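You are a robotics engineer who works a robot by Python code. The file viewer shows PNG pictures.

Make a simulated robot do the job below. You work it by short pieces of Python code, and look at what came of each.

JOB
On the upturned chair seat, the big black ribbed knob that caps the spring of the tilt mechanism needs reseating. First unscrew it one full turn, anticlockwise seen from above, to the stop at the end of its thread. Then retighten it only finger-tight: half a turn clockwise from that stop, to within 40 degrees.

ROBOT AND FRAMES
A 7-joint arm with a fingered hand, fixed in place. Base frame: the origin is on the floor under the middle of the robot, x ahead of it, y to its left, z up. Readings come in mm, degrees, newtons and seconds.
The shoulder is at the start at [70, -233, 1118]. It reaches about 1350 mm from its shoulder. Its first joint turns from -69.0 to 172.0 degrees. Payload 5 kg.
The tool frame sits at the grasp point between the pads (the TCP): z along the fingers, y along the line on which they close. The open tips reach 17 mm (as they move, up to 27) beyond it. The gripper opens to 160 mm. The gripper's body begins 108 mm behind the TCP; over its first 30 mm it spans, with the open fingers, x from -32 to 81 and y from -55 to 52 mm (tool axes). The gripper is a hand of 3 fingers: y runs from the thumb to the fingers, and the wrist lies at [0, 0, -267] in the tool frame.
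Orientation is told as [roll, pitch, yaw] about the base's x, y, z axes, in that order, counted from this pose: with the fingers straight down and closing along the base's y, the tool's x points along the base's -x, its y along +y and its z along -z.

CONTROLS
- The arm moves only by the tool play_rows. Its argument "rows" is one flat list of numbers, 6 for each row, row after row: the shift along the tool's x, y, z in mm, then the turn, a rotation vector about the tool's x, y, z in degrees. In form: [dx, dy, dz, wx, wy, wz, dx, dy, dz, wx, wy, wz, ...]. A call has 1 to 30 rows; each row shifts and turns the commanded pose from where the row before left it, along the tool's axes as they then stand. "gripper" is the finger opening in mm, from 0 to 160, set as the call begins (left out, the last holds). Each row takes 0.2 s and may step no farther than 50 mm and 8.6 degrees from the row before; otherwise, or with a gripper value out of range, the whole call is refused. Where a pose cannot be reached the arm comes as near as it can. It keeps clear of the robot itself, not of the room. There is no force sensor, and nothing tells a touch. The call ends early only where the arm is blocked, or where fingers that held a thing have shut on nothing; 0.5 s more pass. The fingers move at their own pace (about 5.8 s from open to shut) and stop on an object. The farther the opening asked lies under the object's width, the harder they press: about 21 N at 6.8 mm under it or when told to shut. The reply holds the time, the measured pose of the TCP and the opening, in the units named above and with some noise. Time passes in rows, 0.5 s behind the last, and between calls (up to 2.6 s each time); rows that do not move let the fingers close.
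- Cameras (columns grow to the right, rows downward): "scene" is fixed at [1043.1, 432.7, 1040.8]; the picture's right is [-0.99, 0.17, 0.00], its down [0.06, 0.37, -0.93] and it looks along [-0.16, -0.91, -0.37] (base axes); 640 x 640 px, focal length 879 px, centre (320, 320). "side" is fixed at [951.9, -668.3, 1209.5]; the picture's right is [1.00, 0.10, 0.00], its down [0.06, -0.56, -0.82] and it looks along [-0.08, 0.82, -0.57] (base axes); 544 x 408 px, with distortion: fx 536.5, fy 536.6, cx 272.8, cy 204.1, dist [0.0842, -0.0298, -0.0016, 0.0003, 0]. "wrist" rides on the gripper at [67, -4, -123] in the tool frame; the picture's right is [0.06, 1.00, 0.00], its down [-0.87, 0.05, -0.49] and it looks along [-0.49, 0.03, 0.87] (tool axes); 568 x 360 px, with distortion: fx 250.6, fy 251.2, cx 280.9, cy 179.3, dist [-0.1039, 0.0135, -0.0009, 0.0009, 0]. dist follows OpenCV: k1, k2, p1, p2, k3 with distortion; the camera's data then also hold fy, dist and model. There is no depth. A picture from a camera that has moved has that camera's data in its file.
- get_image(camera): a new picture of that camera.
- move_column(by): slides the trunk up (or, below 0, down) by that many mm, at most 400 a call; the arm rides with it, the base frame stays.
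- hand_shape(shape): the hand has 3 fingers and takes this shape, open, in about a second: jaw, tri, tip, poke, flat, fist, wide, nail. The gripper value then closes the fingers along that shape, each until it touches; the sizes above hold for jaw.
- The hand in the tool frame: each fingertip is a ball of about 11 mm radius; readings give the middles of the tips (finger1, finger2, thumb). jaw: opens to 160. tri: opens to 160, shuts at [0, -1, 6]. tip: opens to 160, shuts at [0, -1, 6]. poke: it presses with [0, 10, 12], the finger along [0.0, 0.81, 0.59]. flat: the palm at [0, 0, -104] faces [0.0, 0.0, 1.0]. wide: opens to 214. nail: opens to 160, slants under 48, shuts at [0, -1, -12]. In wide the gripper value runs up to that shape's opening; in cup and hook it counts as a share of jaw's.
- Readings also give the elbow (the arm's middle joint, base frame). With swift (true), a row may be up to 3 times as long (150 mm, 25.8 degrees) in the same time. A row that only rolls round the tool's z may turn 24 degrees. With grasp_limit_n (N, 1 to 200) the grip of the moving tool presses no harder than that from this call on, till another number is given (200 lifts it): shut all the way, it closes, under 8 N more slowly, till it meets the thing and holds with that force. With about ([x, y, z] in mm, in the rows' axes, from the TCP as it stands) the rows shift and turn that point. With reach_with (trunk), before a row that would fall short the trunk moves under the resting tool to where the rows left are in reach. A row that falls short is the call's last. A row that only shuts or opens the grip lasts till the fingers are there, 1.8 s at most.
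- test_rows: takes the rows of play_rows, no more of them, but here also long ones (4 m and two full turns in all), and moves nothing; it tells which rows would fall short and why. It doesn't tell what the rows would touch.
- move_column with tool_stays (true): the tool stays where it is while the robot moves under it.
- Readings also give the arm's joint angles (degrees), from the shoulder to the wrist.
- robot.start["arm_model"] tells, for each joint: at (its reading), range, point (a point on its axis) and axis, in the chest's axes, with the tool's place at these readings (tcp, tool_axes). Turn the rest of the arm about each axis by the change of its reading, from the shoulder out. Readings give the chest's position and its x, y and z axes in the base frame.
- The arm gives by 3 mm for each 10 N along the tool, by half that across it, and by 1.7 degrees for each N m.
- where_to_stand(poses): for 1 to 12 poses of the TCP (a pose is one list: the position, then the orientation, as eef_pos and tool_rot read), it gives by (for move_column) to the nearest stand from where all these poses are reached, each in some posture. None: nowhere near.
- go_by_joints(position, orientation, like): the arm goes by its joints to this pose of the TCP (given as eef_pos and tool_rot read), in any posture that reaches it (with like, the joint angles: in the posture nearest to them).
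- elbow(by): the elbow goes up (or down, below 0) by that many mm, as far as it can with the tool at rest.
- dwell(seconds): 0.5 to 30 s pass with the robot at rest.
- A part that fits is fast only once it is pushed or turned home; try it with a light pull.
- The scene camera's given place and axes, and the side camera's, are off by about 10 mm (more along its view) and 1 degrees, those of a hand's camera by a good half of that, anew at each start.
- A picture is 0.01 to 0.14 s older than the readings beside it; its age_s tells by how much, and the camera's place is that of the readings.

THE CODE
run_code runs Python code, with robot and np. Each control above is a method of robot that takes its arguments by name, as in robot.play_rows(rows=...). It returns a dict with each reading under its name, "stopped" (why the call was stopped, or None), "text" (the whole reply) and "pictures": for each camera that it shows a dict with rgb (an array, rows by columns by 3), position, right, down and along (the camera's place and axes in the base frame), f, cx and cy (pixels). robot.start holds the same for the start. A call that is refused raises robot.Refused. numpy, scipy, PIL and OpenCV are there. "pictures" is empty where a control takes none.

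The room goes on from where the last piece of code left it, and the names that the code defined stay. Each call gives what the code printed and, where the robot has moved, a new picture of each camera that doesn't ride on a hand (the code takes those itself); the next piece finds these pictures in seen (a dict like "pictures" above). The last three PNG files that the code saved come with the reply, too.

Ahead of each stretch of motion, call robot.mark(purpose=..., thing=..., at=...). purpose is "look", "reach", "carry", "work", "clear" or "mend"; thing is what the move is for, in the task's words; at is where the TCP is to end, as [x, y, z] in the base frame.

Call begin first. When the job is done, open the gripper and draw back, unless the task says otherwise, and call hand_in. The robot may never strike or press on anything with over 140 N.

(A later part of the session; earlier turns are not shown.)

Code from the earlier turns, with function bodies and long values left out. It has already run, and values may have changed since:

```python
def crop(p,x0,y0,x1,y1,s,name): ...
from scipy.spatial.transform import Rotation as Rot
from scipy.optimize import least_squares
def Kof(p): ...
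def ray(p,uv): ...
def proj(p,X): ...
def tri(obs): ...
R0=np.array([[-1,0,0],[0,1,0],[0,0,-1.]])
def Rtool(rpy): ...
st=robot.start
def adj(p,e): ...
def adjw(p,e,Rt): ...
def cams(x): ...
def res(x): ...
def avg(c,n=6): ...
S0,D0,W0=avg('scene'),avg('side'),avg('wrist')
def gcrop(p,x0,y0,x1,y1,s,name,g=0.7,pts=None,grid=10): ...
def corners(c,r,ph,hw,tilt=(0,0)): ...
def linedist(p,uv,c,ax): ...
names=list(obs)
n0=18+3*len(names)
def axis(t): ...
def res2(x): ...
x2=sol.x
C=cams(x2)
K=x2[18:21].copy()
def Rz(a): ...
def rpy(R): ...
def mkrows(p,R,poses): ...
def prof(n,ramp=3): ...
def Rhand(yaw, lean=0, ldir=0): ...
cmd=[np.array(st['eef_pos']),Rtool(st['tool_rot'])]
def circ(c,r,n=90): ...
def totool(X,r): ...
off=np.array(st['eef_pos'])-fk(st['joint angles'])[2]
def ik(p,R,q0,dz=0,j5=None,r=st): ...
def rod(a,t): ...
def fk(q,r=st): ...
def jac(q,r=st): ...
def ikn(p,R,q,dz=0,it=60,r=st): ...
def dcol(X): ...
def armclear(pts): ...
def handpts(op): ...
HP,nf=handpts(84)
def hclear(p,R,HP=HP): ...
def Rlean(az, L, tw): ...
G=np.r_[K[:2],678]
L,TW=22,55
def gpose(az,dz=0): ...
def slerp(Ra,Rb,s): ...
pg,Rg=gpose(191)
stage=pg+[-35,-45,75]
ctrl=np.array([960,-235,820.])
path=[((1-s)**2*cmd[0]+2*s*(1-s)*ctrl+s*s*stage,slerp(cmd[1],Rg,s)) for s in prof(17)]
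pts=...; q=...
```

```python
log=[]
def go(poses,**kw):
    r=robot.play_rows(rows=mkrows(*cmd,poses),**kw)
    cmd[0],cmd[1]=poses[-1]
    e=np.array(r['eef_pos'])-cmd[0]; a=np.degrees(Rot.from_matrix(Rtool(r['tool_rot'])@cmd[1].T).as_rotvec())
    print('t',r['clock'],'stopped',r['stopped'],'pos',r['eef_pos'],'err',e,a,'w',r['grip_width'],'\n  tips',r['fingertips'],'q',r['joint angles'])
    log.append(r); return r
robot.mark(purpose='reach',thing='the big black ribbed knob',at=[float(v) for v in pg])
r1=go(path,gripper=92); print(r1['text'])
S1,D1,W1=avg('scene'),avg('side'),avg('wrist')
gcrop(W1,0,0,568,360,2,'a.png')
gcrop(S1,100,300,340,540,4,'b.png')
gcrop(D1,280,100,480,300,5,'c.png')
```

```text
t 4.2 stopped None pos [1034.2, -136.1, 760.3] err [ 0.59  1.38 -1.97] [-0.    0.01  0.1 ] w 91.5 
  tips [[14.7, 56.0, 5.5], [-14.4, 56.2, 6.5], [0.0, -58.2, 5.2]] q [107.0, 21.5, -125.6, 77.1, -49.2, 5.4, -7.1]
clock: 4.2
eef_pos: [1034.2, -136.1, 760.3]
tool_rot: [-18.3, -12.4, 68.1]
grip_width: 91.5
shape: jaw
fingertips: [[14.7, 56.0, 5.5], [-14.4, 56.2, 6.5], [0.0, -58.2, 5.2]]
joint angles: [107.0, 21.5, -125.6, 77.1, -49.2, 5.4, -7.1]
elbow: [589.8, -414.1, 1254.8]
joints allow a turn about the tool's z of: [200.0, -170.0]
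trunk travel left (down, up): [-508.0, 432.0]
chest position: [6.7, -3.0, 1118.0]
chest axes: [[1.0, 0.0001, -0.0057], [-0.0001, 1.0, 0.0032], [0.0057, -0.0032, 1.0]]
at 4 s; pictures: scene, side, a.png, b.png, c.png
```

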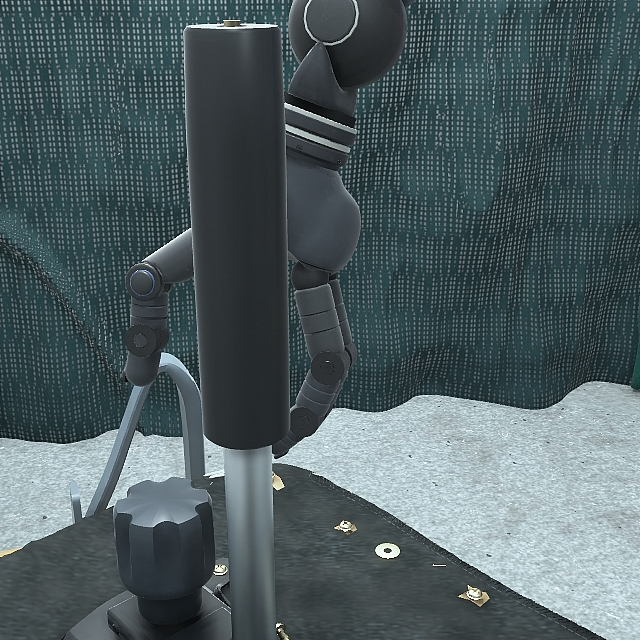

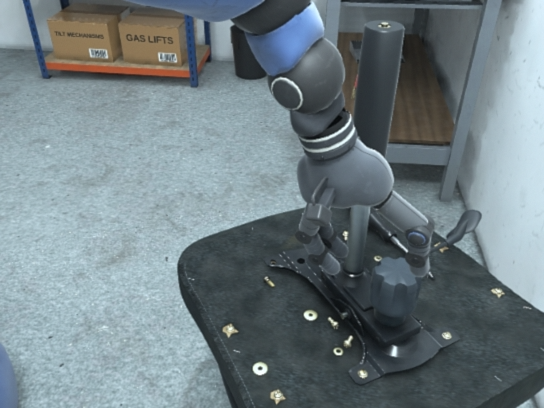

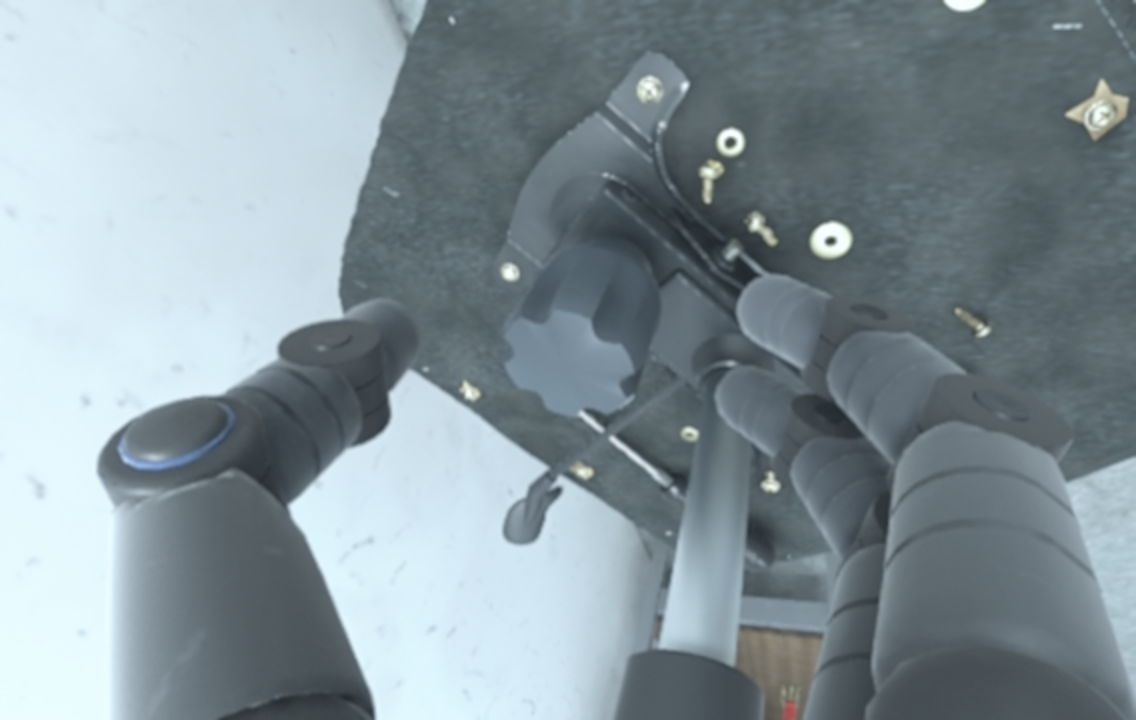

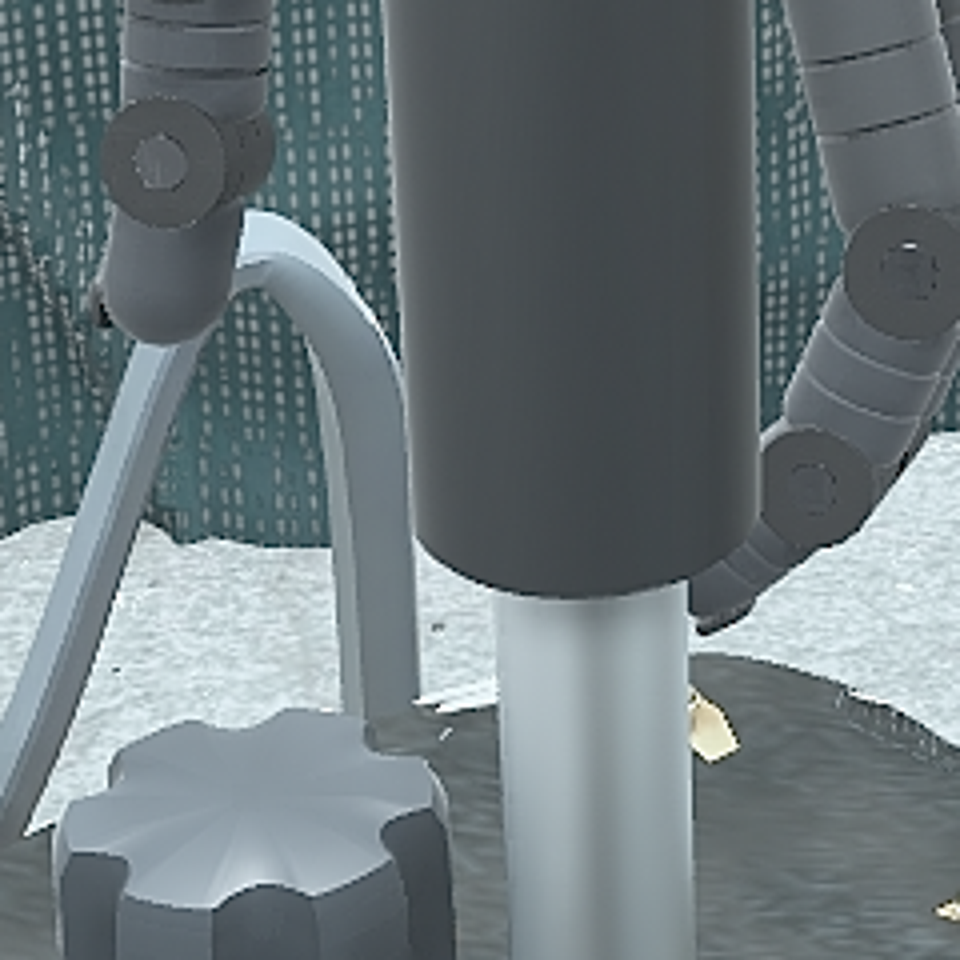

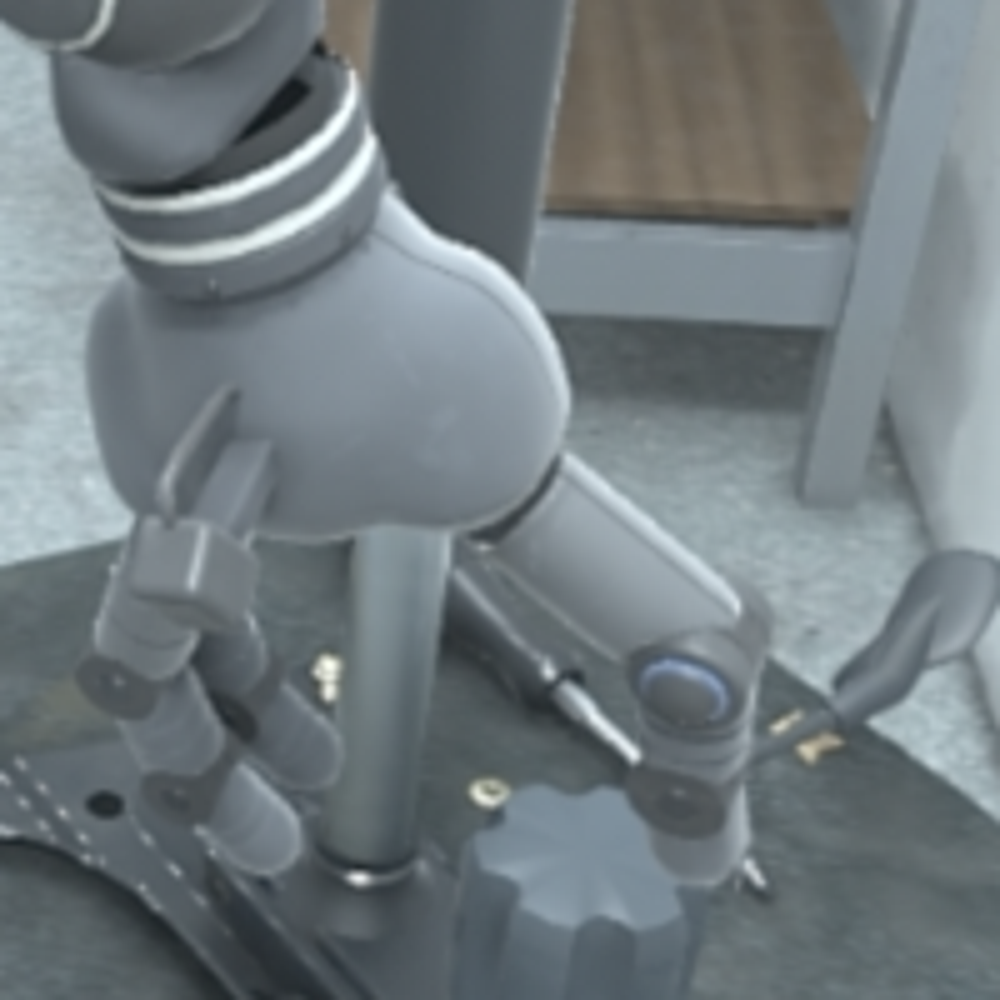

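```python
def tipsb(r): return np.array(r['eef_pos'])+np.array(r['fingertips'])@Rtool(r['tool_rot']).T
R1=Rtool(r1['tool_rot']); W1c=adjw(W1,x2[12:18],R1)
kp=x2[n0:n0+3]
pp=np.vstack([corners(K,*kp)]+[x2[18+3*i:21+3*i] for i in range(len(names))])
gcrop(W1,230,20,450,240,4.5,'a.png',pts=[((255,0,0),proj(W1c,pp)),((0,255,0),proj(W1c,tipsb(r1)))])
gcrop(W1,240,130,340,220,10,'b.png',pts=[((255,0,0),proj(W1c,pp))])
gcrop(S1,100,200,380,480,3.5,'c.png',pts=[((255,0,0),proj(C['S'],tipsb(r1)))])
print(proj(C['S'],tipsb(r1))+.5,(proj(C['D'],tipsb(r1))+.5-(280,100))*5)
print((proj(W1c,corners(K,*kp))+.5-(240,130))*10)
print(totool(W1['position'],r1),totool(W0['position'],st))
# joint faces by intersecting with tool x planes
def onx(p,uv,xx,r):
    o,v=ray(p,np.array(uv)-.5); o=totool(o,r); v=Rtool(r['tool_rot']).T@v; return o+v*(xx-o[0])/v[0]
print('f2 pip',onx(C['S'],(100+910/4,300+272/4),-28,r1),'dip',onx(C['S'],(100+812/4,300+488/4),-27,r1))
print('t dip',onx(C['S'],(100+160/4,300+162/4),-13,r1),'pip',onx(C['S'],(142,282),-16,r1))
print('f1 pip',onx(C['D'],(280+118/5,100+682/5),28,r1),'dip',onx(C['D'],(280+180/5,100+797/5),27,r1))
```

```text
[[285.64 429.06]
 [275.1  441.76]
 [137.11 370.99]] [[271.15 831.36]
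 [313.33 754.69]
 [712.98 837.5 ]]
[[490.09 761.46]
 [644.21 745.11]
 [748.59 666.86]
 [778.9  530.94]
 [712.15 383.6 ]
 [553.74 259.19]
 [369.07 212.66]
 [204.52 252.19]
 [121.38 353.87]
 [123.89 491.53]
 [200.91 616.96]
 [336.92 716.45]]
[  65.28   -4.28 -124.35] [  65.7   -3.2 -124. ]
f2 pip [-28.    72.98 -60.21] dip [-27.    70.74 -19.04]
t dip [-13.   -59.   -21.15] pip [-16.   -70.02 -61.53]
f1 pip [ 28.    70.78 -61.35] dip [ 27.    69.06 -18.73]
at 4 s; pictures: a.png, b.png, c.png
```

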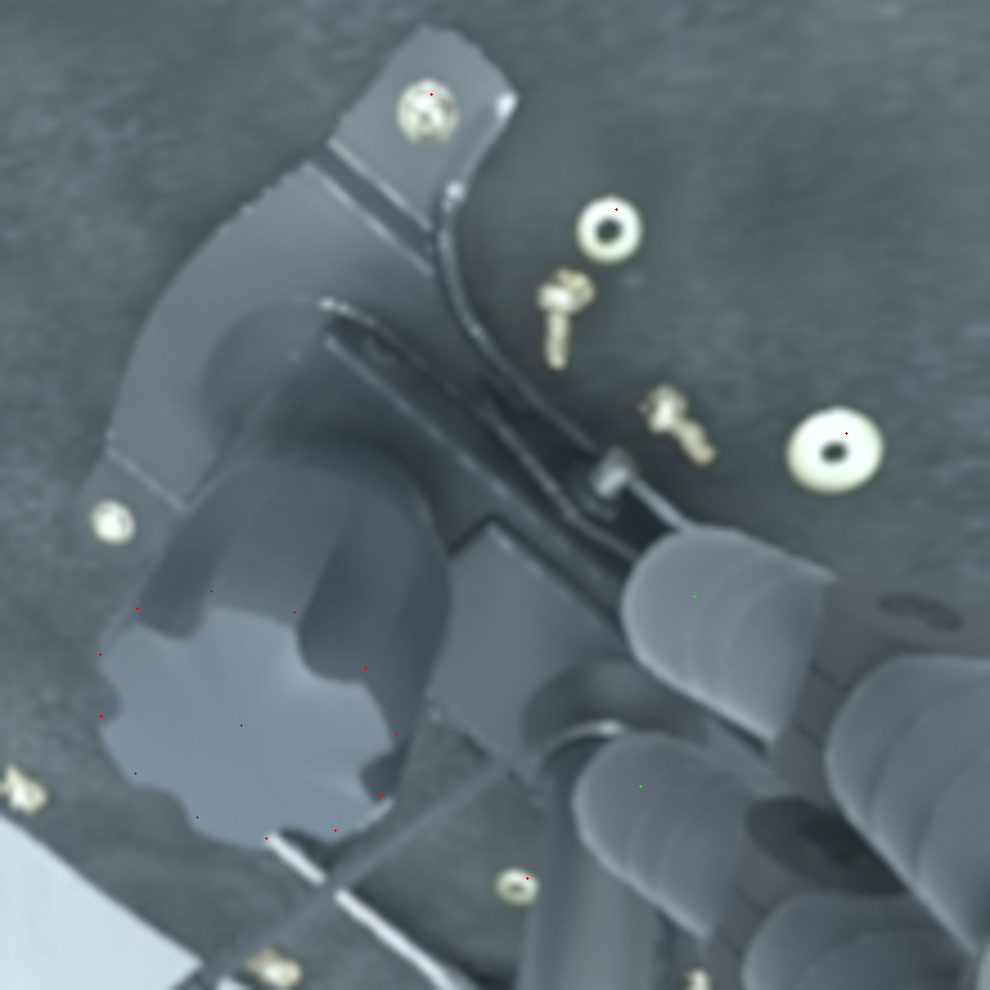

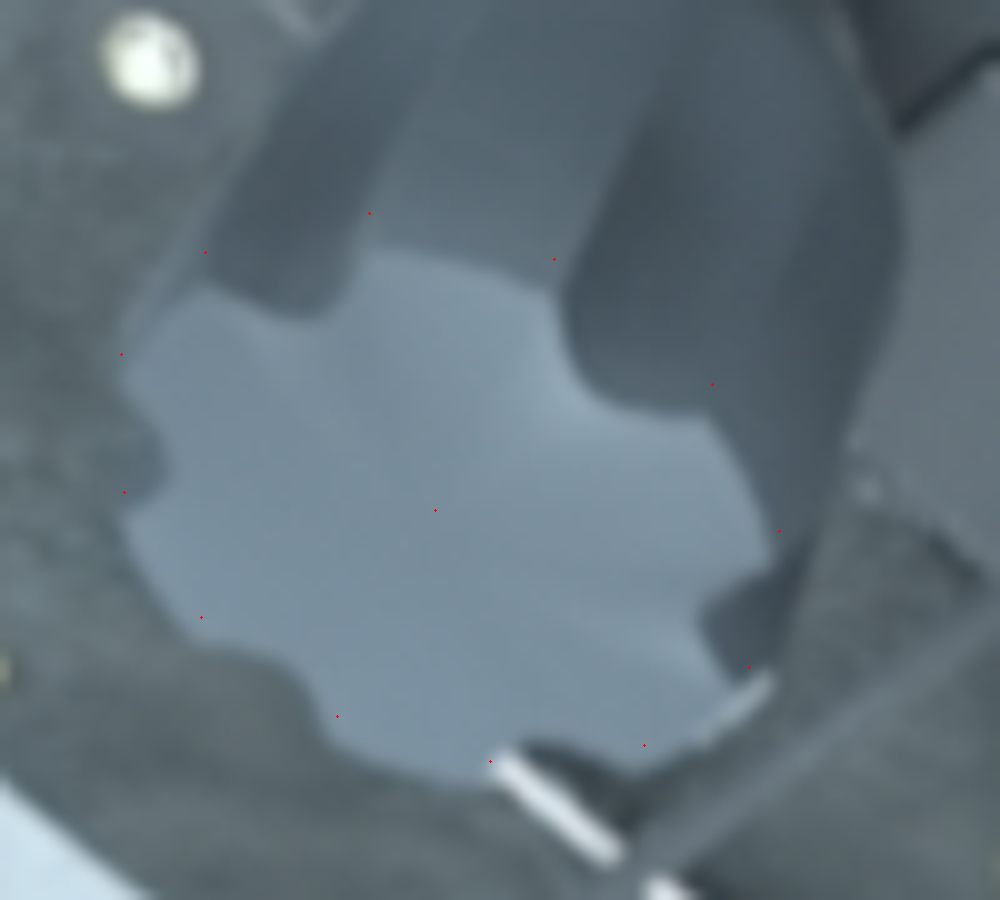

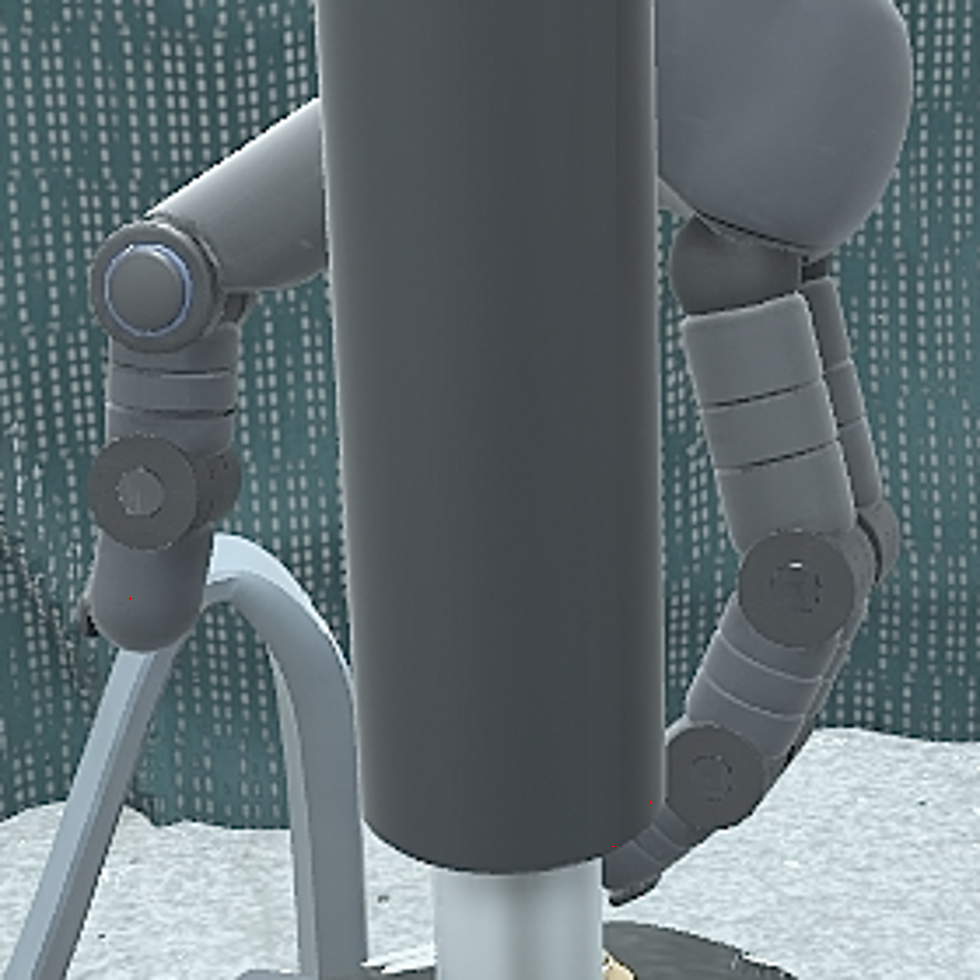

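```python
print(robot.get_image(camera='wrist')['text'])
w1obs={'bolt':(428,110),'nut':(609,229),'washer2':(834,451),'nut2':(517,886)}
w1obs={k:np.array(v)/4.5+(230,20) for k,v in w1obs.items()}
cW={1:(640,769),3:(772,558),4:(706,418),5:(555,297),6:(368,250),7:(205,287),8:(124,380),9:(124,518),10:(198,641),11:(333,741)}
cW={k:np.array(v)/10+(240,130) for k,v in cW.items()}
t1=tipsb(r1)
kn1=[('S',t1[2],(100+149/3.5,200+598/3.5)),('D',t1[0],(280+260/5,100+832/5)),('D',t1[1],(280+300/5,100+750/5)),('D',t1[2],(280+699/5,100+838/5))]
wed=[(1,(697,450)),(1,(751,470)),(1,(662,640)),(1,(739,650)),(0,(617,710)),(0,(763,710))]
def res3(x):
    Cc=cams(x); w=adjw(W1,x[12:18],R1); r=[res2(x)]
    for k,v in w1obs.items():
        i=names.index(k); r.append((proj(w,x[18+3*i:21+3*i])[0]+.5-v)/.7)
    cs=corners(x[18:21],*x[n0:n0+3],x[n0+3:n0+5])
    for k,v in cW.items(): r.append((proj(w,cs[k])[0]+.5-v)/.7)
    for c,X,uv in kn1: r.append((proj(Cc[c],X)[0]+.5-uv)/1.2)
    r.append([(linedist(w,np.array(uv)/2,x[21:24],axis(x[n0+7:n0+9]))-x[n0+9+k])/.7 for k,uv in wed])
    return np.concatenate(r)
sol=least_squares(res3,x2); x3=sol.x; sd=np.sqrt(np.diag(np.linalg.inv(sol.jac.T@sol.jac)))
print(x3[:18].reshape(3,6),sol.cost)
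for i,n in enumerate(names): print(n,x3[18+3*i:21+3*i],sd[18+3*i:21+3*i])
print(x3[n0:],sd[n0:]); print(sol.fun[-42:])
```

```text
taken
[[12.62  4.78  1.97 -0.37 -0.09 -0.02]
 [ 0.58 -2.47 -1.91 -0.2  -0.78  0.13]
 [ 3.71 -6.05 -0.09 -0.45 -0.22 -0.03]] 28.82149076067155
knob [1075.81  -90.14  705.34] [0.62 0.9  0.79]
col [1021.13  -18.64 1020.53] [0.99 2.94 0.91]
washer [ 892.76 -176.84  578.85] [0.83 1.06 1.21]
tnut [ 837.6  -109.65  578.37] [0.81 1.07 1.2 ]
tnut2 [ 921.32 -218.45  578.82] [0.87 1.06 1.24]
bolt [1036.62 -171.63  582.29] [0.85 0.92 1.24]
washer2 [959.77 -64.9  577.68] [0.85 1.53 2.58]
nut [1003.13 -133.23  579.  ] [0.96 1.2  2.3 ]
nut2 [1074.58   84.5   580.73] [1.56 3.32 3.32]
[31.17 93.6  15.43  0.22 -0.28 33.71 23.04  1.81 -0.25 25.08 14.2 ] [0.16 0.29 0.24 0.39 0.23 0.24 0.31 0.74 0.16 0.15 0.19]
[-0.33 -0.08  0.09 -0.23  0.04 -0.45  0.48 -0.43 -0.2   0.01  0.23  0.34  0.41 -0.18 -0.3  -0.36  0.33 -0.28  0.15 -0.19 -0.24  0.65 -0.08  0.21
  0.13  0.2   0.09 -0.09 -0.59 -0.49  0.24  0.07  0.6   1.07  0.03  0.23 -0.29 -0.37 -0.15  0.89 -0.68 -0.45]
at 4 s; pictures: none, as the robot has not moved
```

```python
sol=least_squares(lambda x:np.r_[res3(x),x[[n0+3,n0+4,n0+7,n0+8]]/.1],x3); x4=sol.x
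print(x4[:18].reshape(3,6),sol.cost,x4[18:24],x4[n0:])
C=cams(x4);K=x4[18:21].copy();COL=x4[21:24].copy();kp=x4[n0:n0+3].copy()
print(np.linalg.norm((COL-K)[:2]),np.degrees(np.arctan2(*(COL-K)[[1,0]])))
def handpts(op):
    y=op/2+11; Ls=[]
    def seg(a,b,r,n=7):
        for s in np.linspace(0,1,n): Ls.append([*(np.array(a)*(1-s)+np.array(b)*s),r])
    for x in (15,-15):
        seg((x,y,6),(x,y*.6+36,-19),12); seg((x,y*.6+36,-19),(x,72,-61),13); seg((x,72,-61),(x,38,-112),14)
        seg((x-5,72,-61),(x+5,72,-61),13,3); seg((x-5,y*.6+36,-19),(x+5,y*.6+36,-19),12,3)
    seg((0,-y-1,5),(0,-y-3,-21),12); seg((0,-y-3,-21),(0,-71,-61),15); seg((0,-71,-61),(0,-35,-112),16)
    nf=len(Ls)
    for z in (-108,-125,-145):
        for x in np.linspace(-33,33,7):
            for yy in np.linspace(-55,54,9): Ls.append([x,yy,z,0])
    for z in (-110,-135,-160):
        for x in (60,80,100):
            for yy in (-30,0,25): Ls.append([x,yy,z,0])
    seg((0,0,-150),(0,0,-267),42,8)
    return np.array(Ls),nf
HP,nf=handpts(92)
G=np.r_[K[:2],678]
for L_ in (18,22,26):
  for tw in (50,55,60,65,70,80):
    print(L_,tw,'ytilt',round(np.degrees(np.arcsin(Rlean(0,L_,tw)[2,1]))),[(az,tuple(int(v) for v in hclear(G-6*Rlean(az,L_,tw)[:,2],Rlean(az,L_,tw),HP))) for az in (185,190,195,200,285)])
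  for az in (185,190,195,280,285,290):
    R=Rlean(az,L_,60); qq,e,pts=ikn(G-6*R[:,2],R,np.array(r1['joint angles']),r=r1); print('   ',az,qq.round(),round(e),np.array(armclear(pts)))
print(fk(r1['joint angles'],r1)[2]+off)
```

```text
[[13.    5.24 -0.52 -0.56  0.01 -0.02]
 [ 0.81 -2.83 -2.24 -0.15 -0.72  0.11]
 [ 3.47 -5.82  0.54 -0.49 -0.2   0.03]] 32.28498236234878 [1075.64  -90.05  705.   1021.89  -13.23 1019.68] [31.15 93.57 15.42  0.   -0.04 33.66 23.02  0.03 -0.01 25.07 14.16]
93.7541111133721 124.97847529821436
18 50 ytilt -14 [(185, (-5, 0)), (190, (0, 7)), (195, (5, 14)), (200, (11, 21)), (285, (57, 50))]
18 55 ytilt -15 [(185, (-1, 4)), (190, (4, 11)), (195, (10, 18)), (200, (17, 25)), (285, (52, 47))]
18 60 ytilt -16 [(185, (4, 9)), (190, (10, 15)), (195, (16, 22)), (200, (23, 26)), (285, (47, 44))]
18 65 ytilt -16 [(185, (9, 12)), (190, (16, 18)), (195, (22, 22)), (200, (29, 26)), (285, (42, 42))]
18 70 ytilt -17 [(185, (15, 14)), (190, (22, 18)), (195, (29, 22)), (200, (34, 26)), (285, (37, 41))]
18 80 ytilt -18 [(185, (28, 14)), (190, (34, 18)), (195, (39, 22)), (200, (44, 26)), (285, (27, 41))]
    185 [ 100.   11. -127.   61.  -50.   11.   -9.] 0 [81. 64. 59.]
    190 [ 100.   12. -128.   62.  -48.   12.  -13.] 0 [88. 71. 64.]
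    195 [ 100.   12. -128.   62.  -47.   14.  -18.] 0 [94. 77. 70.]
    280 [  97.    4. -147.   39.  -31.   59.  -95.] 0 [117. 117. 132.]
    285 [  96.    3. -147.   35.  -35.   62. -104.] 0 [109. 109. 134.]
    290 [  93.    0. -147.   27.  -42.   66. -116.] 0 [ 96.  96. 135.]
22 50 ytilt -17 [(185, (-5, 6)), (190, (0, 13)), (195, (5, 20)), (200, (11, 26)), (285, (57, 58))]
22 55 ytilt -18 [(185, (-1, 9)), (190, (4, 16)), (195, (11, 23)), (200, (17, 29)), (285, (52, 55))]
22 60 ytilt -19 [(185, (4, 13)), (190, (10, 20)), (195, (17, 24)), (200, (23, 29)), (285, (47, 52))]
22 65 ytilt -20 [(185, (9, 15)), (190, (16, 20)), (195, (23, 24)), (200, (29, 29)), (285, (42, 51))]
22 70 ytilt -21 [(185, (15, 15)), (190, (22, 20)), (195, (29, 24)), (200, (34, 29)), (285, (38, 50))]
22 80 ytilt -22 [(185, (28, 15)), (190, (34, 20)), (195, (39, 24)), (200, (44, 29)), (285, (28, 50))]
    185 [ 100.   13. -127.   66.  -48.    5.   -7.] 0 [98. 73. 63.]
    190 [ 100.   14. -127.   66.  -46.    7.  -12.] 0 [106.  81.  70.]
    195 [ 100.   15. -128.   66.  -44.    8.  -16.] 0 [113.  88.  76.]
    280 [  97.    6. -147.   40.  -25.   61.  -92.] 0 [142. 142. 146.]
    285 [  95.    4. -147.   35.  -29.   65. -100.] 0 [133. 133. 148.]
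    290 [  92.    1. -147.   26.  -38.   70. -113.] 0 [118. 118. 149.]
26 50 ytilt -20 [(185, (-5, 11)), (190, (0, 18)), (195, (5, 25)), (200, (12, 32)), (285, (58, 66))]
26 55 ytilt -21 [(185, (-1, 15)), (190, (4, 22)), (195, (11, 28)), (200, (17, 33)), (285, (53, 63))]
26 60 ytilt -22 [(185, (4, 17)), (190, (10, 22)), (195, (17, 28)), (200, (23, 33)), (285, (48, 61))]
26 65 ytilt -23 [(185, (9, 17)), (190, (16, 22)), (195, (23, 28)), (200, (29, 33)), (285, (43, 59))]
26 70 ytilt -24 [(185, (15, 17)), (190, (22, 22)), (195, (29, 28)), (200, (33, 33)), (285, (39, 58))]
26 80 ytilt -26 [(185, (28, 17)), (190, (34, 22)), (195, (39, 28)), (200, (43, 33)), (285, (29, 59))]
    185 [ 100.   15. -127.   69.  -45.   -0.   -6.] 0 [115.  84.  70.]
    190 [ 100.   16. -127.   70.  -43.    1.  -11.] 0 [123.  92.  77.]
    195 [ 101.   17. -127.   70.  -41.    3.  -15.] 0 [132.  99.  84.]
    280 [  96.    7. -147.   39.  -19.   63.  -88.] 0 [166. 166. 160.]
    285 [  94.    6. -147.   34.  -22.   67.  -95.] 0 [158. 158. 161.]
    290 [  91.    3. -147.   25.  -31.   73. -108.] 0 [141. 141. 163.]
[1034.54 -136.05  761.35]
at 4 s; pictures: none, as the robot has not moved
```

```python
L,TW=18,81; G=np.r_[K[:2],681]; A0=192
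def gpose(az,dz=0):
    R=Rlean(az,L,TW); return G+[0,0,dz]-6*R[:,2],R
def dknob(X):
    a=np.linalg.norm(X[:,:2]-K[:2],axis=1)-33.7;b=X[:,2]-K[2]; return np.hypot(np.maximum(a,0),np.maximum(b,0))+np.minimum(np.maximum(a,b),0)
pg,Rg=gpose(A0)
def bez(P,s):
    P=[np.array(p,float) for p in P]
    while len(P)>1: P=[(1-s)*a+s*b for a,b in zip(P,P[1:])]
    return P[0]
path=[(bez([cmd[0],pg+[-3,-8,72],pg+[3,0,55],pg],s),slerp(cmd[1],Rg,min(1,s*1.6))) for s in prof(13)]
q=np.array(r1['joint angles'])
for p,R in path:
    q,e,pts=ikn(p,R,q,r=r1); print(p.round(),np.array(hclear(p,R,HP)).round(),(dknob(p+HP[:,:3]@R.T)-HP[:,3]).min().round(1),np.array(armclear(pts)),q.round())
print(robot.test_rows(rows=mkrows(*cmd,path+[gpose(a) for a in (215,240,260,275,284,260,225,192,240,284,288,292)]))['text'])
```

```text
[1035. -136.  762.] [61. 72.] 49.0 [182. 140. 127.] [ 107.   21. -126.   77.  -49.    6.   -8.]
[1041. -130.  761.] [58. 65.] 45.1 [174. 132. 119.] [ 107.   20. -126.   75.  -49.    7.  -10.]
[1048. -122.  760.] [52. 55.] 39.3 [162. 120. 108.] [ 107.   19. -127.   73.  -49.    9.  -13.]
[1056. -114.  757.] [46. 46.] 33.1 [149. 108.  97.] [ 106.   17. -128.   71.  -48.   11.  -17.]
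[1062. -107.  753.] [42. 38.] 27.1 [137.  98.  88.] [ 106.   15. -129.   69.  -48.   13.  -22.]
[1067. -102.  747.] [41. 32.] 21.3 [126.  89.  81.] [ 106.   14. -130.   67.  -47.   14.  -26.]
[1070.  -97.  740.] [40. 27.] 15.8 [116.  83.  75.] [ 106.   13. -131.   66.  -46.   16.  -29.]
[1073.  -94.  732.] [39. 24.] 11.6 [106.  78.  71.] [ 105.   12. -133.   64.  -46.   17.  -32.]
[1074.  -92.  721.] [36. 22.] 10.2 [100.  75.  68.] [ 104.   11. -133.   64.  -45.   17.  -32.]
[1074.  -91.  709.] [35. 21.] 9.9 [95. 74. 67.] [ 104.   11. -133.   63.  -45.   16.  -32.]
[1074.  -91.  697.] [35. 20.] 10.0 [93. 74. 67.] [ 103.   11. -133.   63.  -44.   16.  -32.]
[1074.  -90.  689.] [36. 20.] 8.2 [92. 74. 67.] [ 102.   11. -133.   63.  -44.   15.  -32.]
[1074.  -90.  687.] [36. 20.] 7.5 [92. 74. 67.] [ 102.   11. -133.   63.  -44.   15.  -32.]
would fall short: row 25 (row 25: joint 3 at its end (1 is at the shoulder); short by 1.0 mm and 4.0 degrees; another posture of the arm reaches the last pose; with reach_with the robot looks for a place from which the rows are in reach)
fingertips at the last pose, as now bent (base frame): [[1101.0, -137.0, 665.0], [1072.0, -144.0, 666.0], [1064.0, -35.0, 701.0]]
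at 4 s; pictures: scene, side
```

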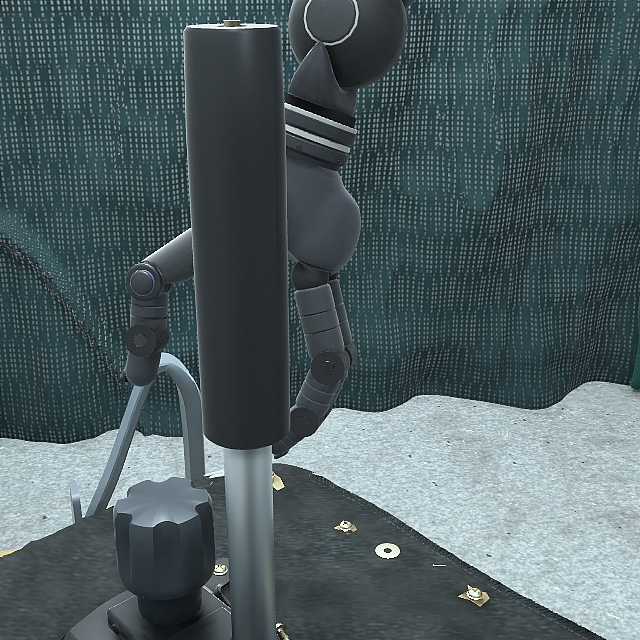

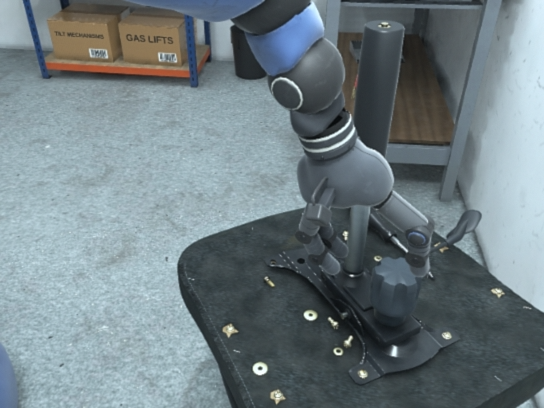

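```python
robot.mark(purpose='reach',thing='the big black ribbed knob',at=[float(v) for v in pg])
cmd[0]=cmd[0]+np.array([0.4,1.0,-1.4])   # standing offset between aim and readings
r2=go(path)
def look(r,n=4,ph=None,dz=0):
    s,d,w=avg('scene',n),avg('side',n),avg('wrist',n)
    wc=adjw(w,x4[12:18],Rtool(r['tool_rot']))
    cs=corners(K+[0,0,dz],kp[0],kp[1] if ph is None else ph,kp[2])
    gcrop(w,130,30,440,260,3.2,'a.png',pts=[((255,0,0),proj(wc,cs))])
    gcrop(s,70,420,290,640,4.5,'b.png',pts=[((255,0,0),proj(C['S'],cs))])
    gcrop(d,310,180,480,350,5,'c.png',pts=[((255,0,0),proj(C['D'],cs))])
    return adj(s,x4[:6]),adj(d,x4[6:12]),wc
V2=look(r2)
```

```text
t 7.8 stopped None pos [1072.8, -89.4, 688.0] err [-1.02  1.03  1.29] [-0.06 -0.11  0.06] w 91.5 
  tips [[14.7, 56.0, 5.5], [-14.4, 56.2, 6.5], [0.0, -58.2, 5.2]] q [99.6, 12.8, -125.8, 61.7, -49.6, 11.4, -37.3]
at 8 s; pictures: scene, side, a.png, b.png, c.png
```

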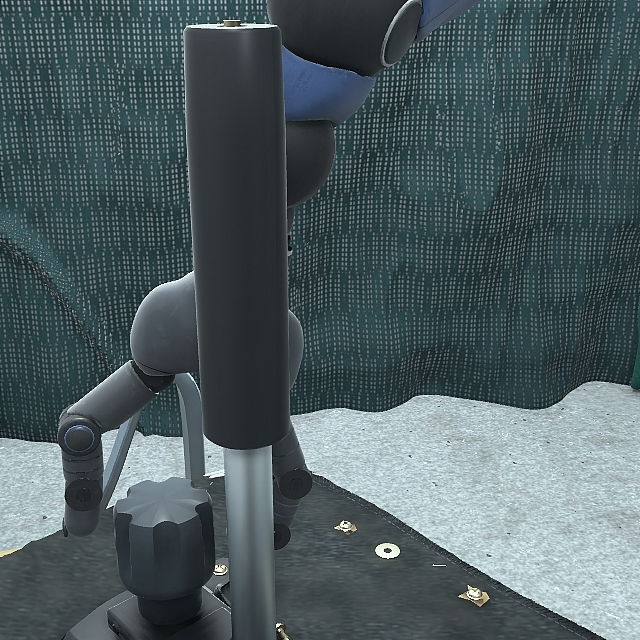

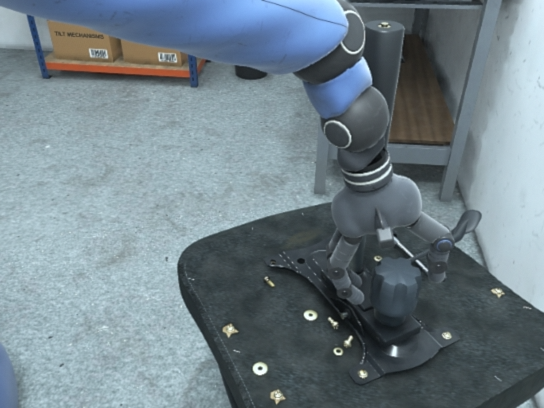

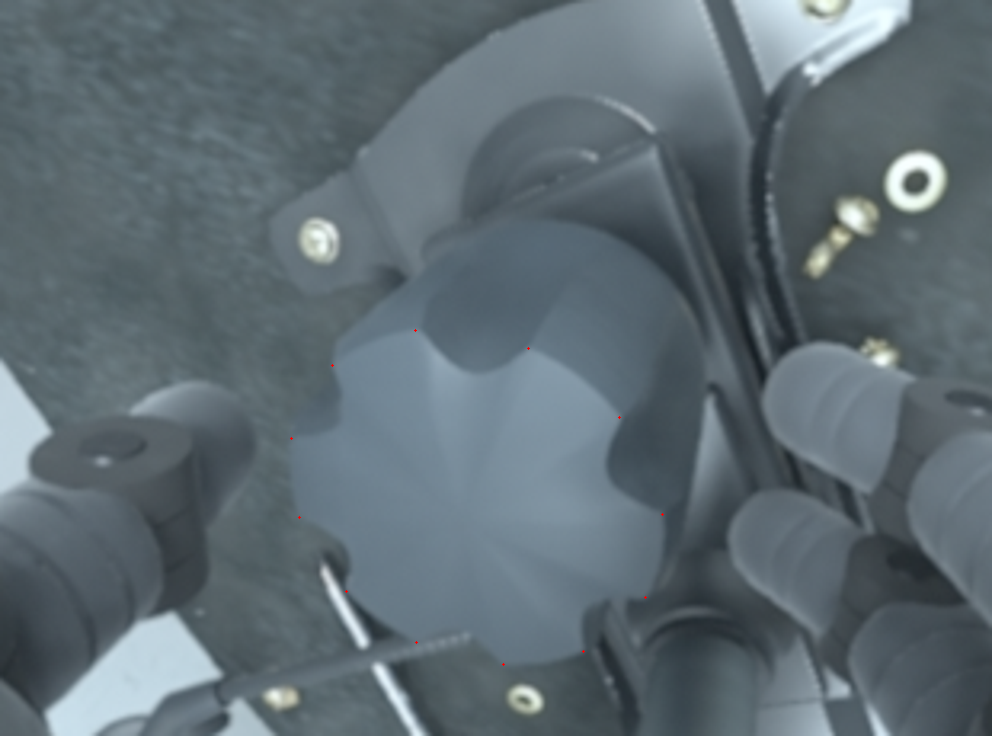

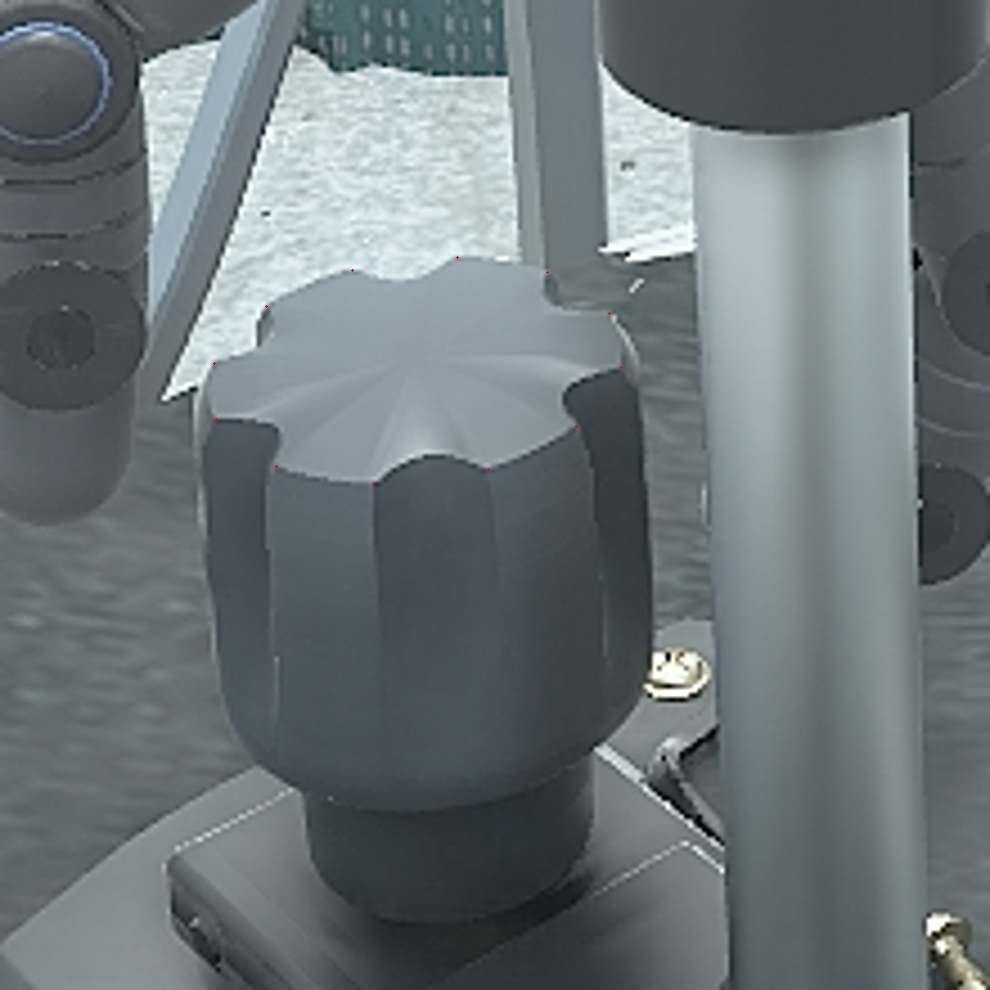

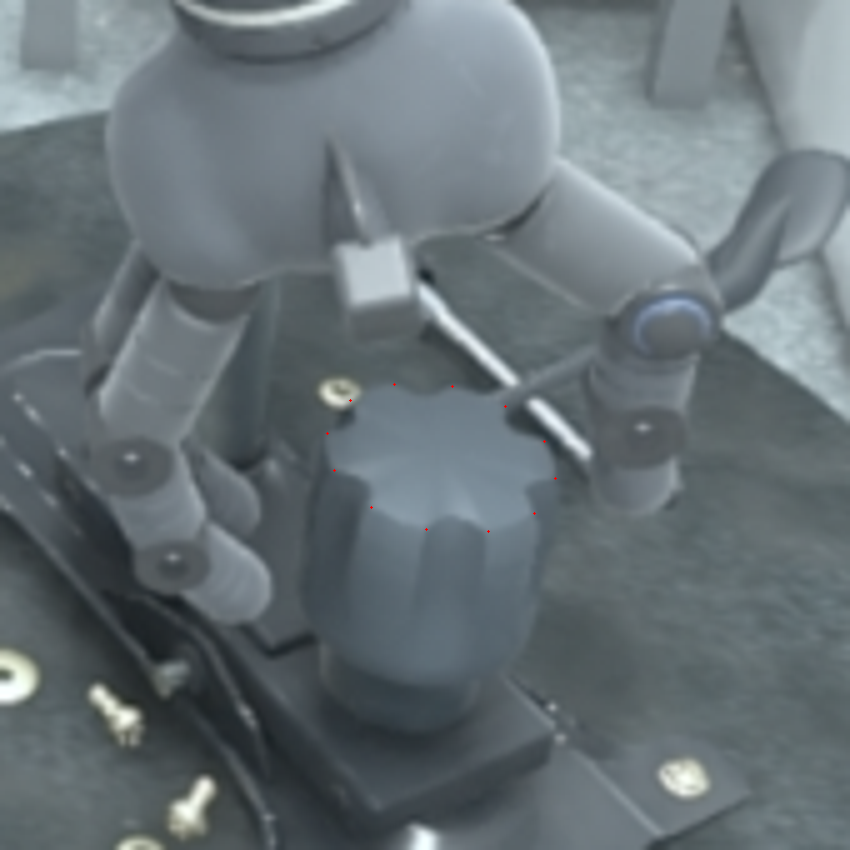

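```python
cmd[0]=cmd[0]+np.array([-0.7,0.5,1.3]); G[2]=680
robot.mark(purpose='reach',thing='the big black ribbed knob',at=[float(v) for v in gpose(A0)[0]])
r3=go([gpose(A0)]*2,gripper=55,grasp_limit_n=20)
def tipinfo(r):
    t=tipsb(r)-K; print('tips r',np.hypot(t[:,0],t[:,1]),'az',np.degrees(np.arctan2(t[:,1],t[:,0])),'z',t[:,2])
tipinfo(r3); V3=look(r3)
```

```text
t 8.7 stopped None pos [1075.0, -90.0, 686.1] err [1.18 0.43 0.39] [0.12 0.1  0.07] w 63.7 
  tips [[15.3, 40.9, 6.3], [-14.8, 41.0, 6.4], [0.6, -44.2, 4.4]] q [99.4, 12.7, -125.9, 61.2, -49.6, 11.7, -37.5]
tips r [40.29 40.92 42.82] az [-155.77  160.78    2.19] z [-38.09 -36.69  -9.7 ]
at 9 s; pictures: scene, side, a.png, b.png, c.png
```

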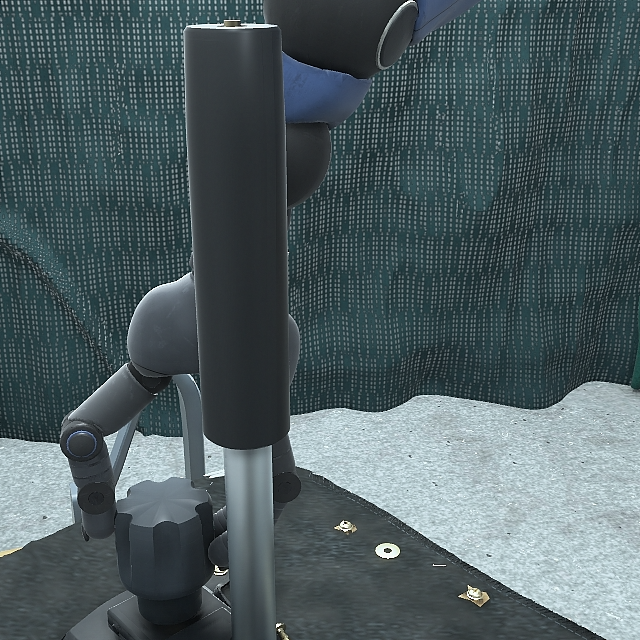

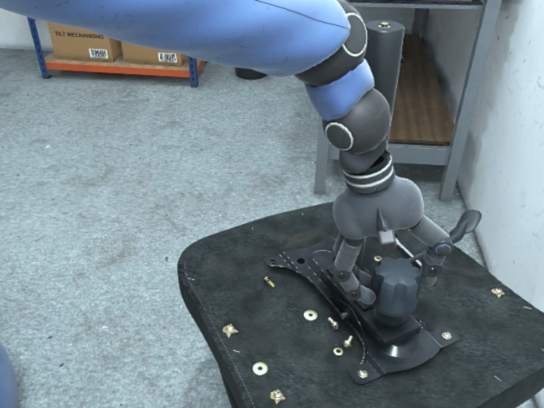

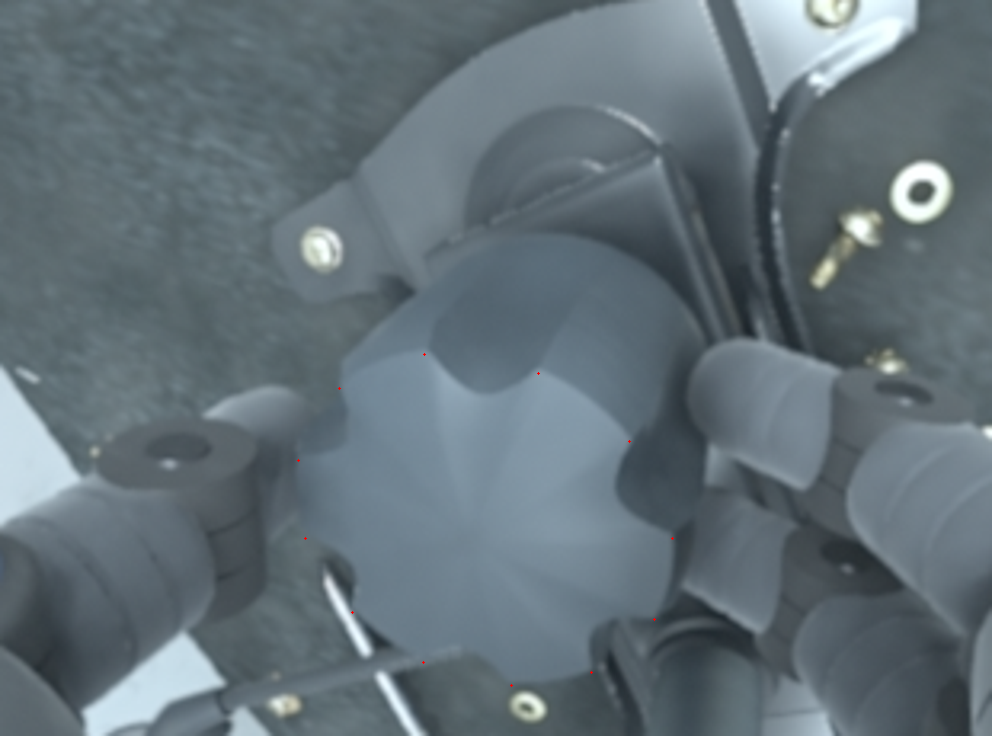

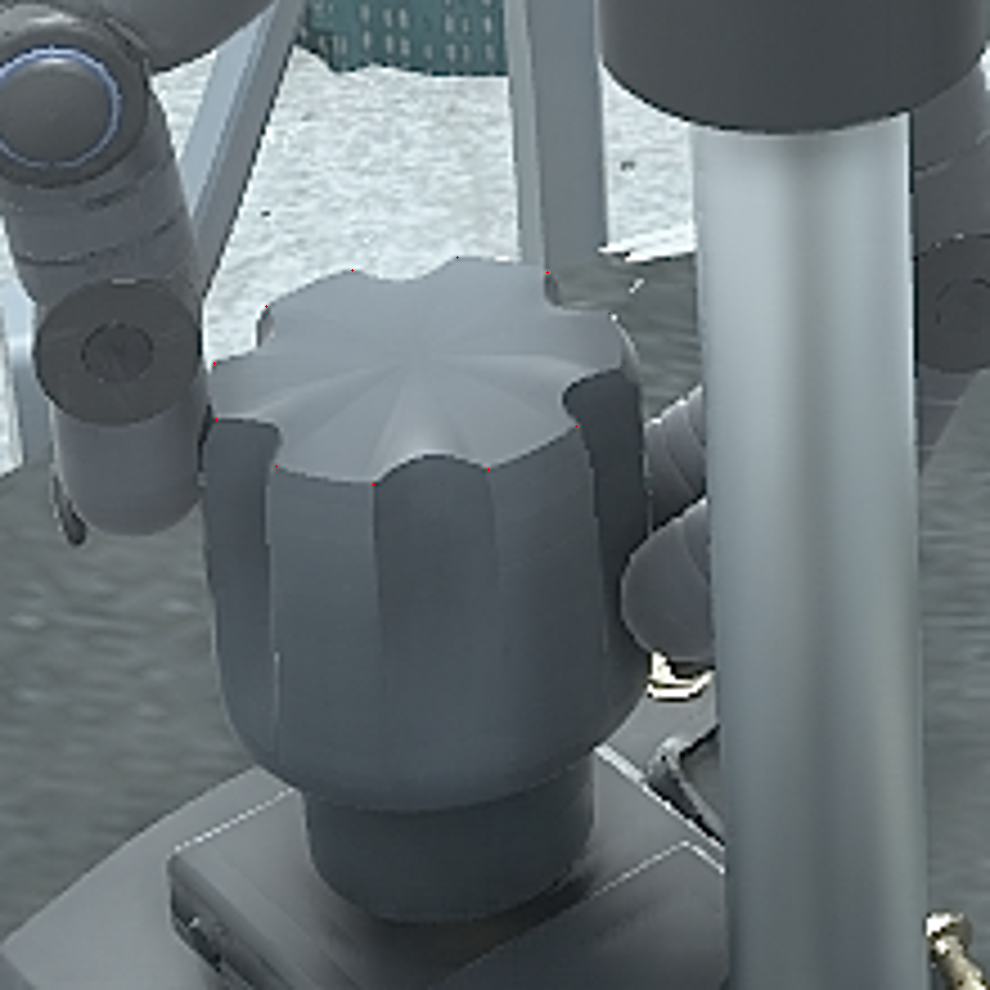

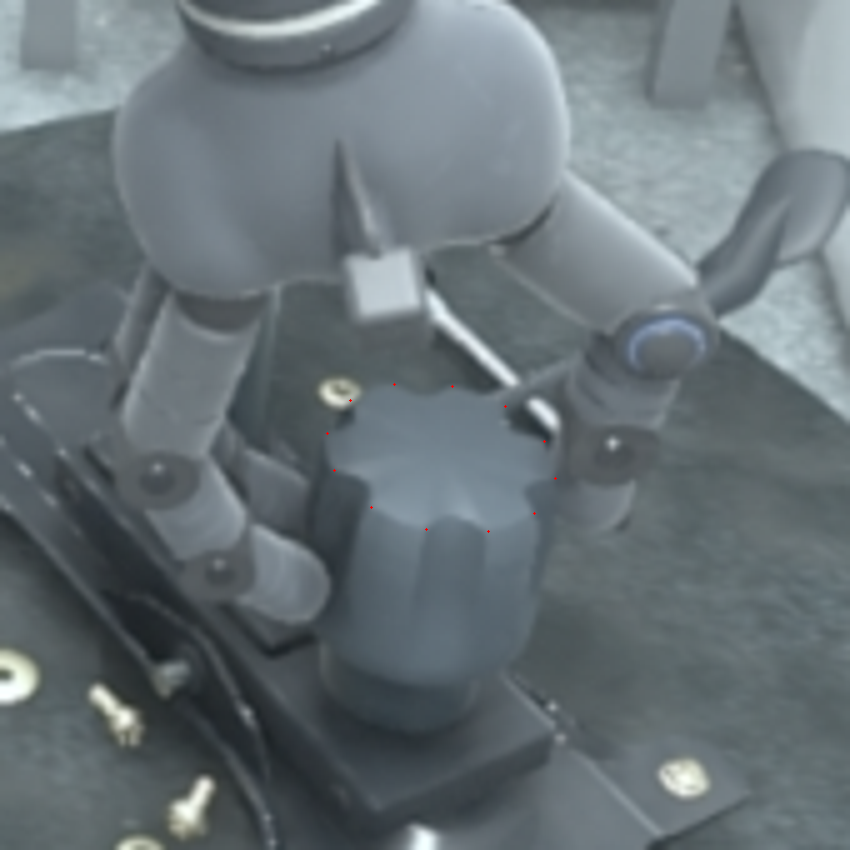

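```python
from scipy.ndimage import gaussian_gradient_magnitude as ggm, map_coordinates as mc
from scipy.optimize import minimize
def outline(ph,c,dep=6.0):
    a=np.arange(0,360,1.5); d=(a+30)%60-30
    r=kp[0]-dep*np.clip(1-(d/kp[2])**2,0,1)
    a=np.radians(a+ph); return c+np.c_[r*np.cos(a),r*np.sin(a),0*a]
def phase(p,free=False,dep=6.0):
    g=np.sqrt(ggm(np.asarray(p['rgb'],float).mean(2),.9))
    def sc(ph,d):
        uv=proj(p,outline(kp[1]+ph,K+d,dep)); return np.minimum(mc(g,[uv[:,1],uv[:,0]],order=1),3.5).mean()
    best=max((sc(ph,np.array([dx,dy,dz])),ph,dx,dy,dz) for ph in np.arange(0,60,2.) for dz in np.arange(-2,7,1.) for dx in ((-1,0,1) if free else (0,)) for dy in ((-1,0,1) if free else (0,)))
    x0=np.array(best[1:]); m=np.array([1,1 if free else 0,1.])
    s=minimize(lambda x:-sc(x[0],x[1:]*m),x0,method='Nelder-Mead',options={'initial_simplex':np.vstack([x0,x0+np.eye(4)*.6])})
    return np.r_[s.x[0],s.x[1:]*m,-s.fun]
for dep in (5,6,7): print(dep,phase(V3[0],dep=dep),phase(V3[2],True,dep))
def arc(a,b,n,z0=0,z1=0,ramp=2): return [gpose(a+(b-a)*s,z0+(z1-z0)*s) for s in prof(n,ramp)]
robot.mark(purpose='work',thing='the big black ribbed knob',at=[float(v) for v in gpose(A0+90)[0]])
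r4=go(arc(A0,A0+40,8)); tipinfo(r4); V4=look(r4,ph=kp[1]+40)
print(phase(V4[0]),phase(V4[2],True))
```

```text
5 [-0.31  0.26  0.    0.29  3.33] [-0.4   0.18  0.2  -0.91  2.6 ]
6 [-0.13 -0.13  0.    0.5   3.43] [-0.24 -0.01 -0.34 -0.23  2.85]
7 [0.   0.19 0.   0.71 3.39] [-0.43 -0.09 -0.97  0.48  2.79]
t 10.6 stopped None pos [1074.9, -90.8, 686.1] err [0.41 0.71 0.39] [ 0.04  0.58 -0.51] w 61.0 
  tips [[15.3, 40.9, 6.3], [-15.3, 39.8, 5.9], [0.3, -43.1, 4.2]] q [98.5, 14.0, -127.1, 56.0, -44.4, 26.6, -78.3]
tips r [40.79 40.64 41.34] az [-116.56 -160.6    41.73] z [-37.97 -35.55 -10.05]
[38.35 -0.14  0.    0.39  2.86] [38.07 -0.14 -0.14  0.04  2.32]
at 11 s; pictures: scene, side, a.png, b.png, c.png
```

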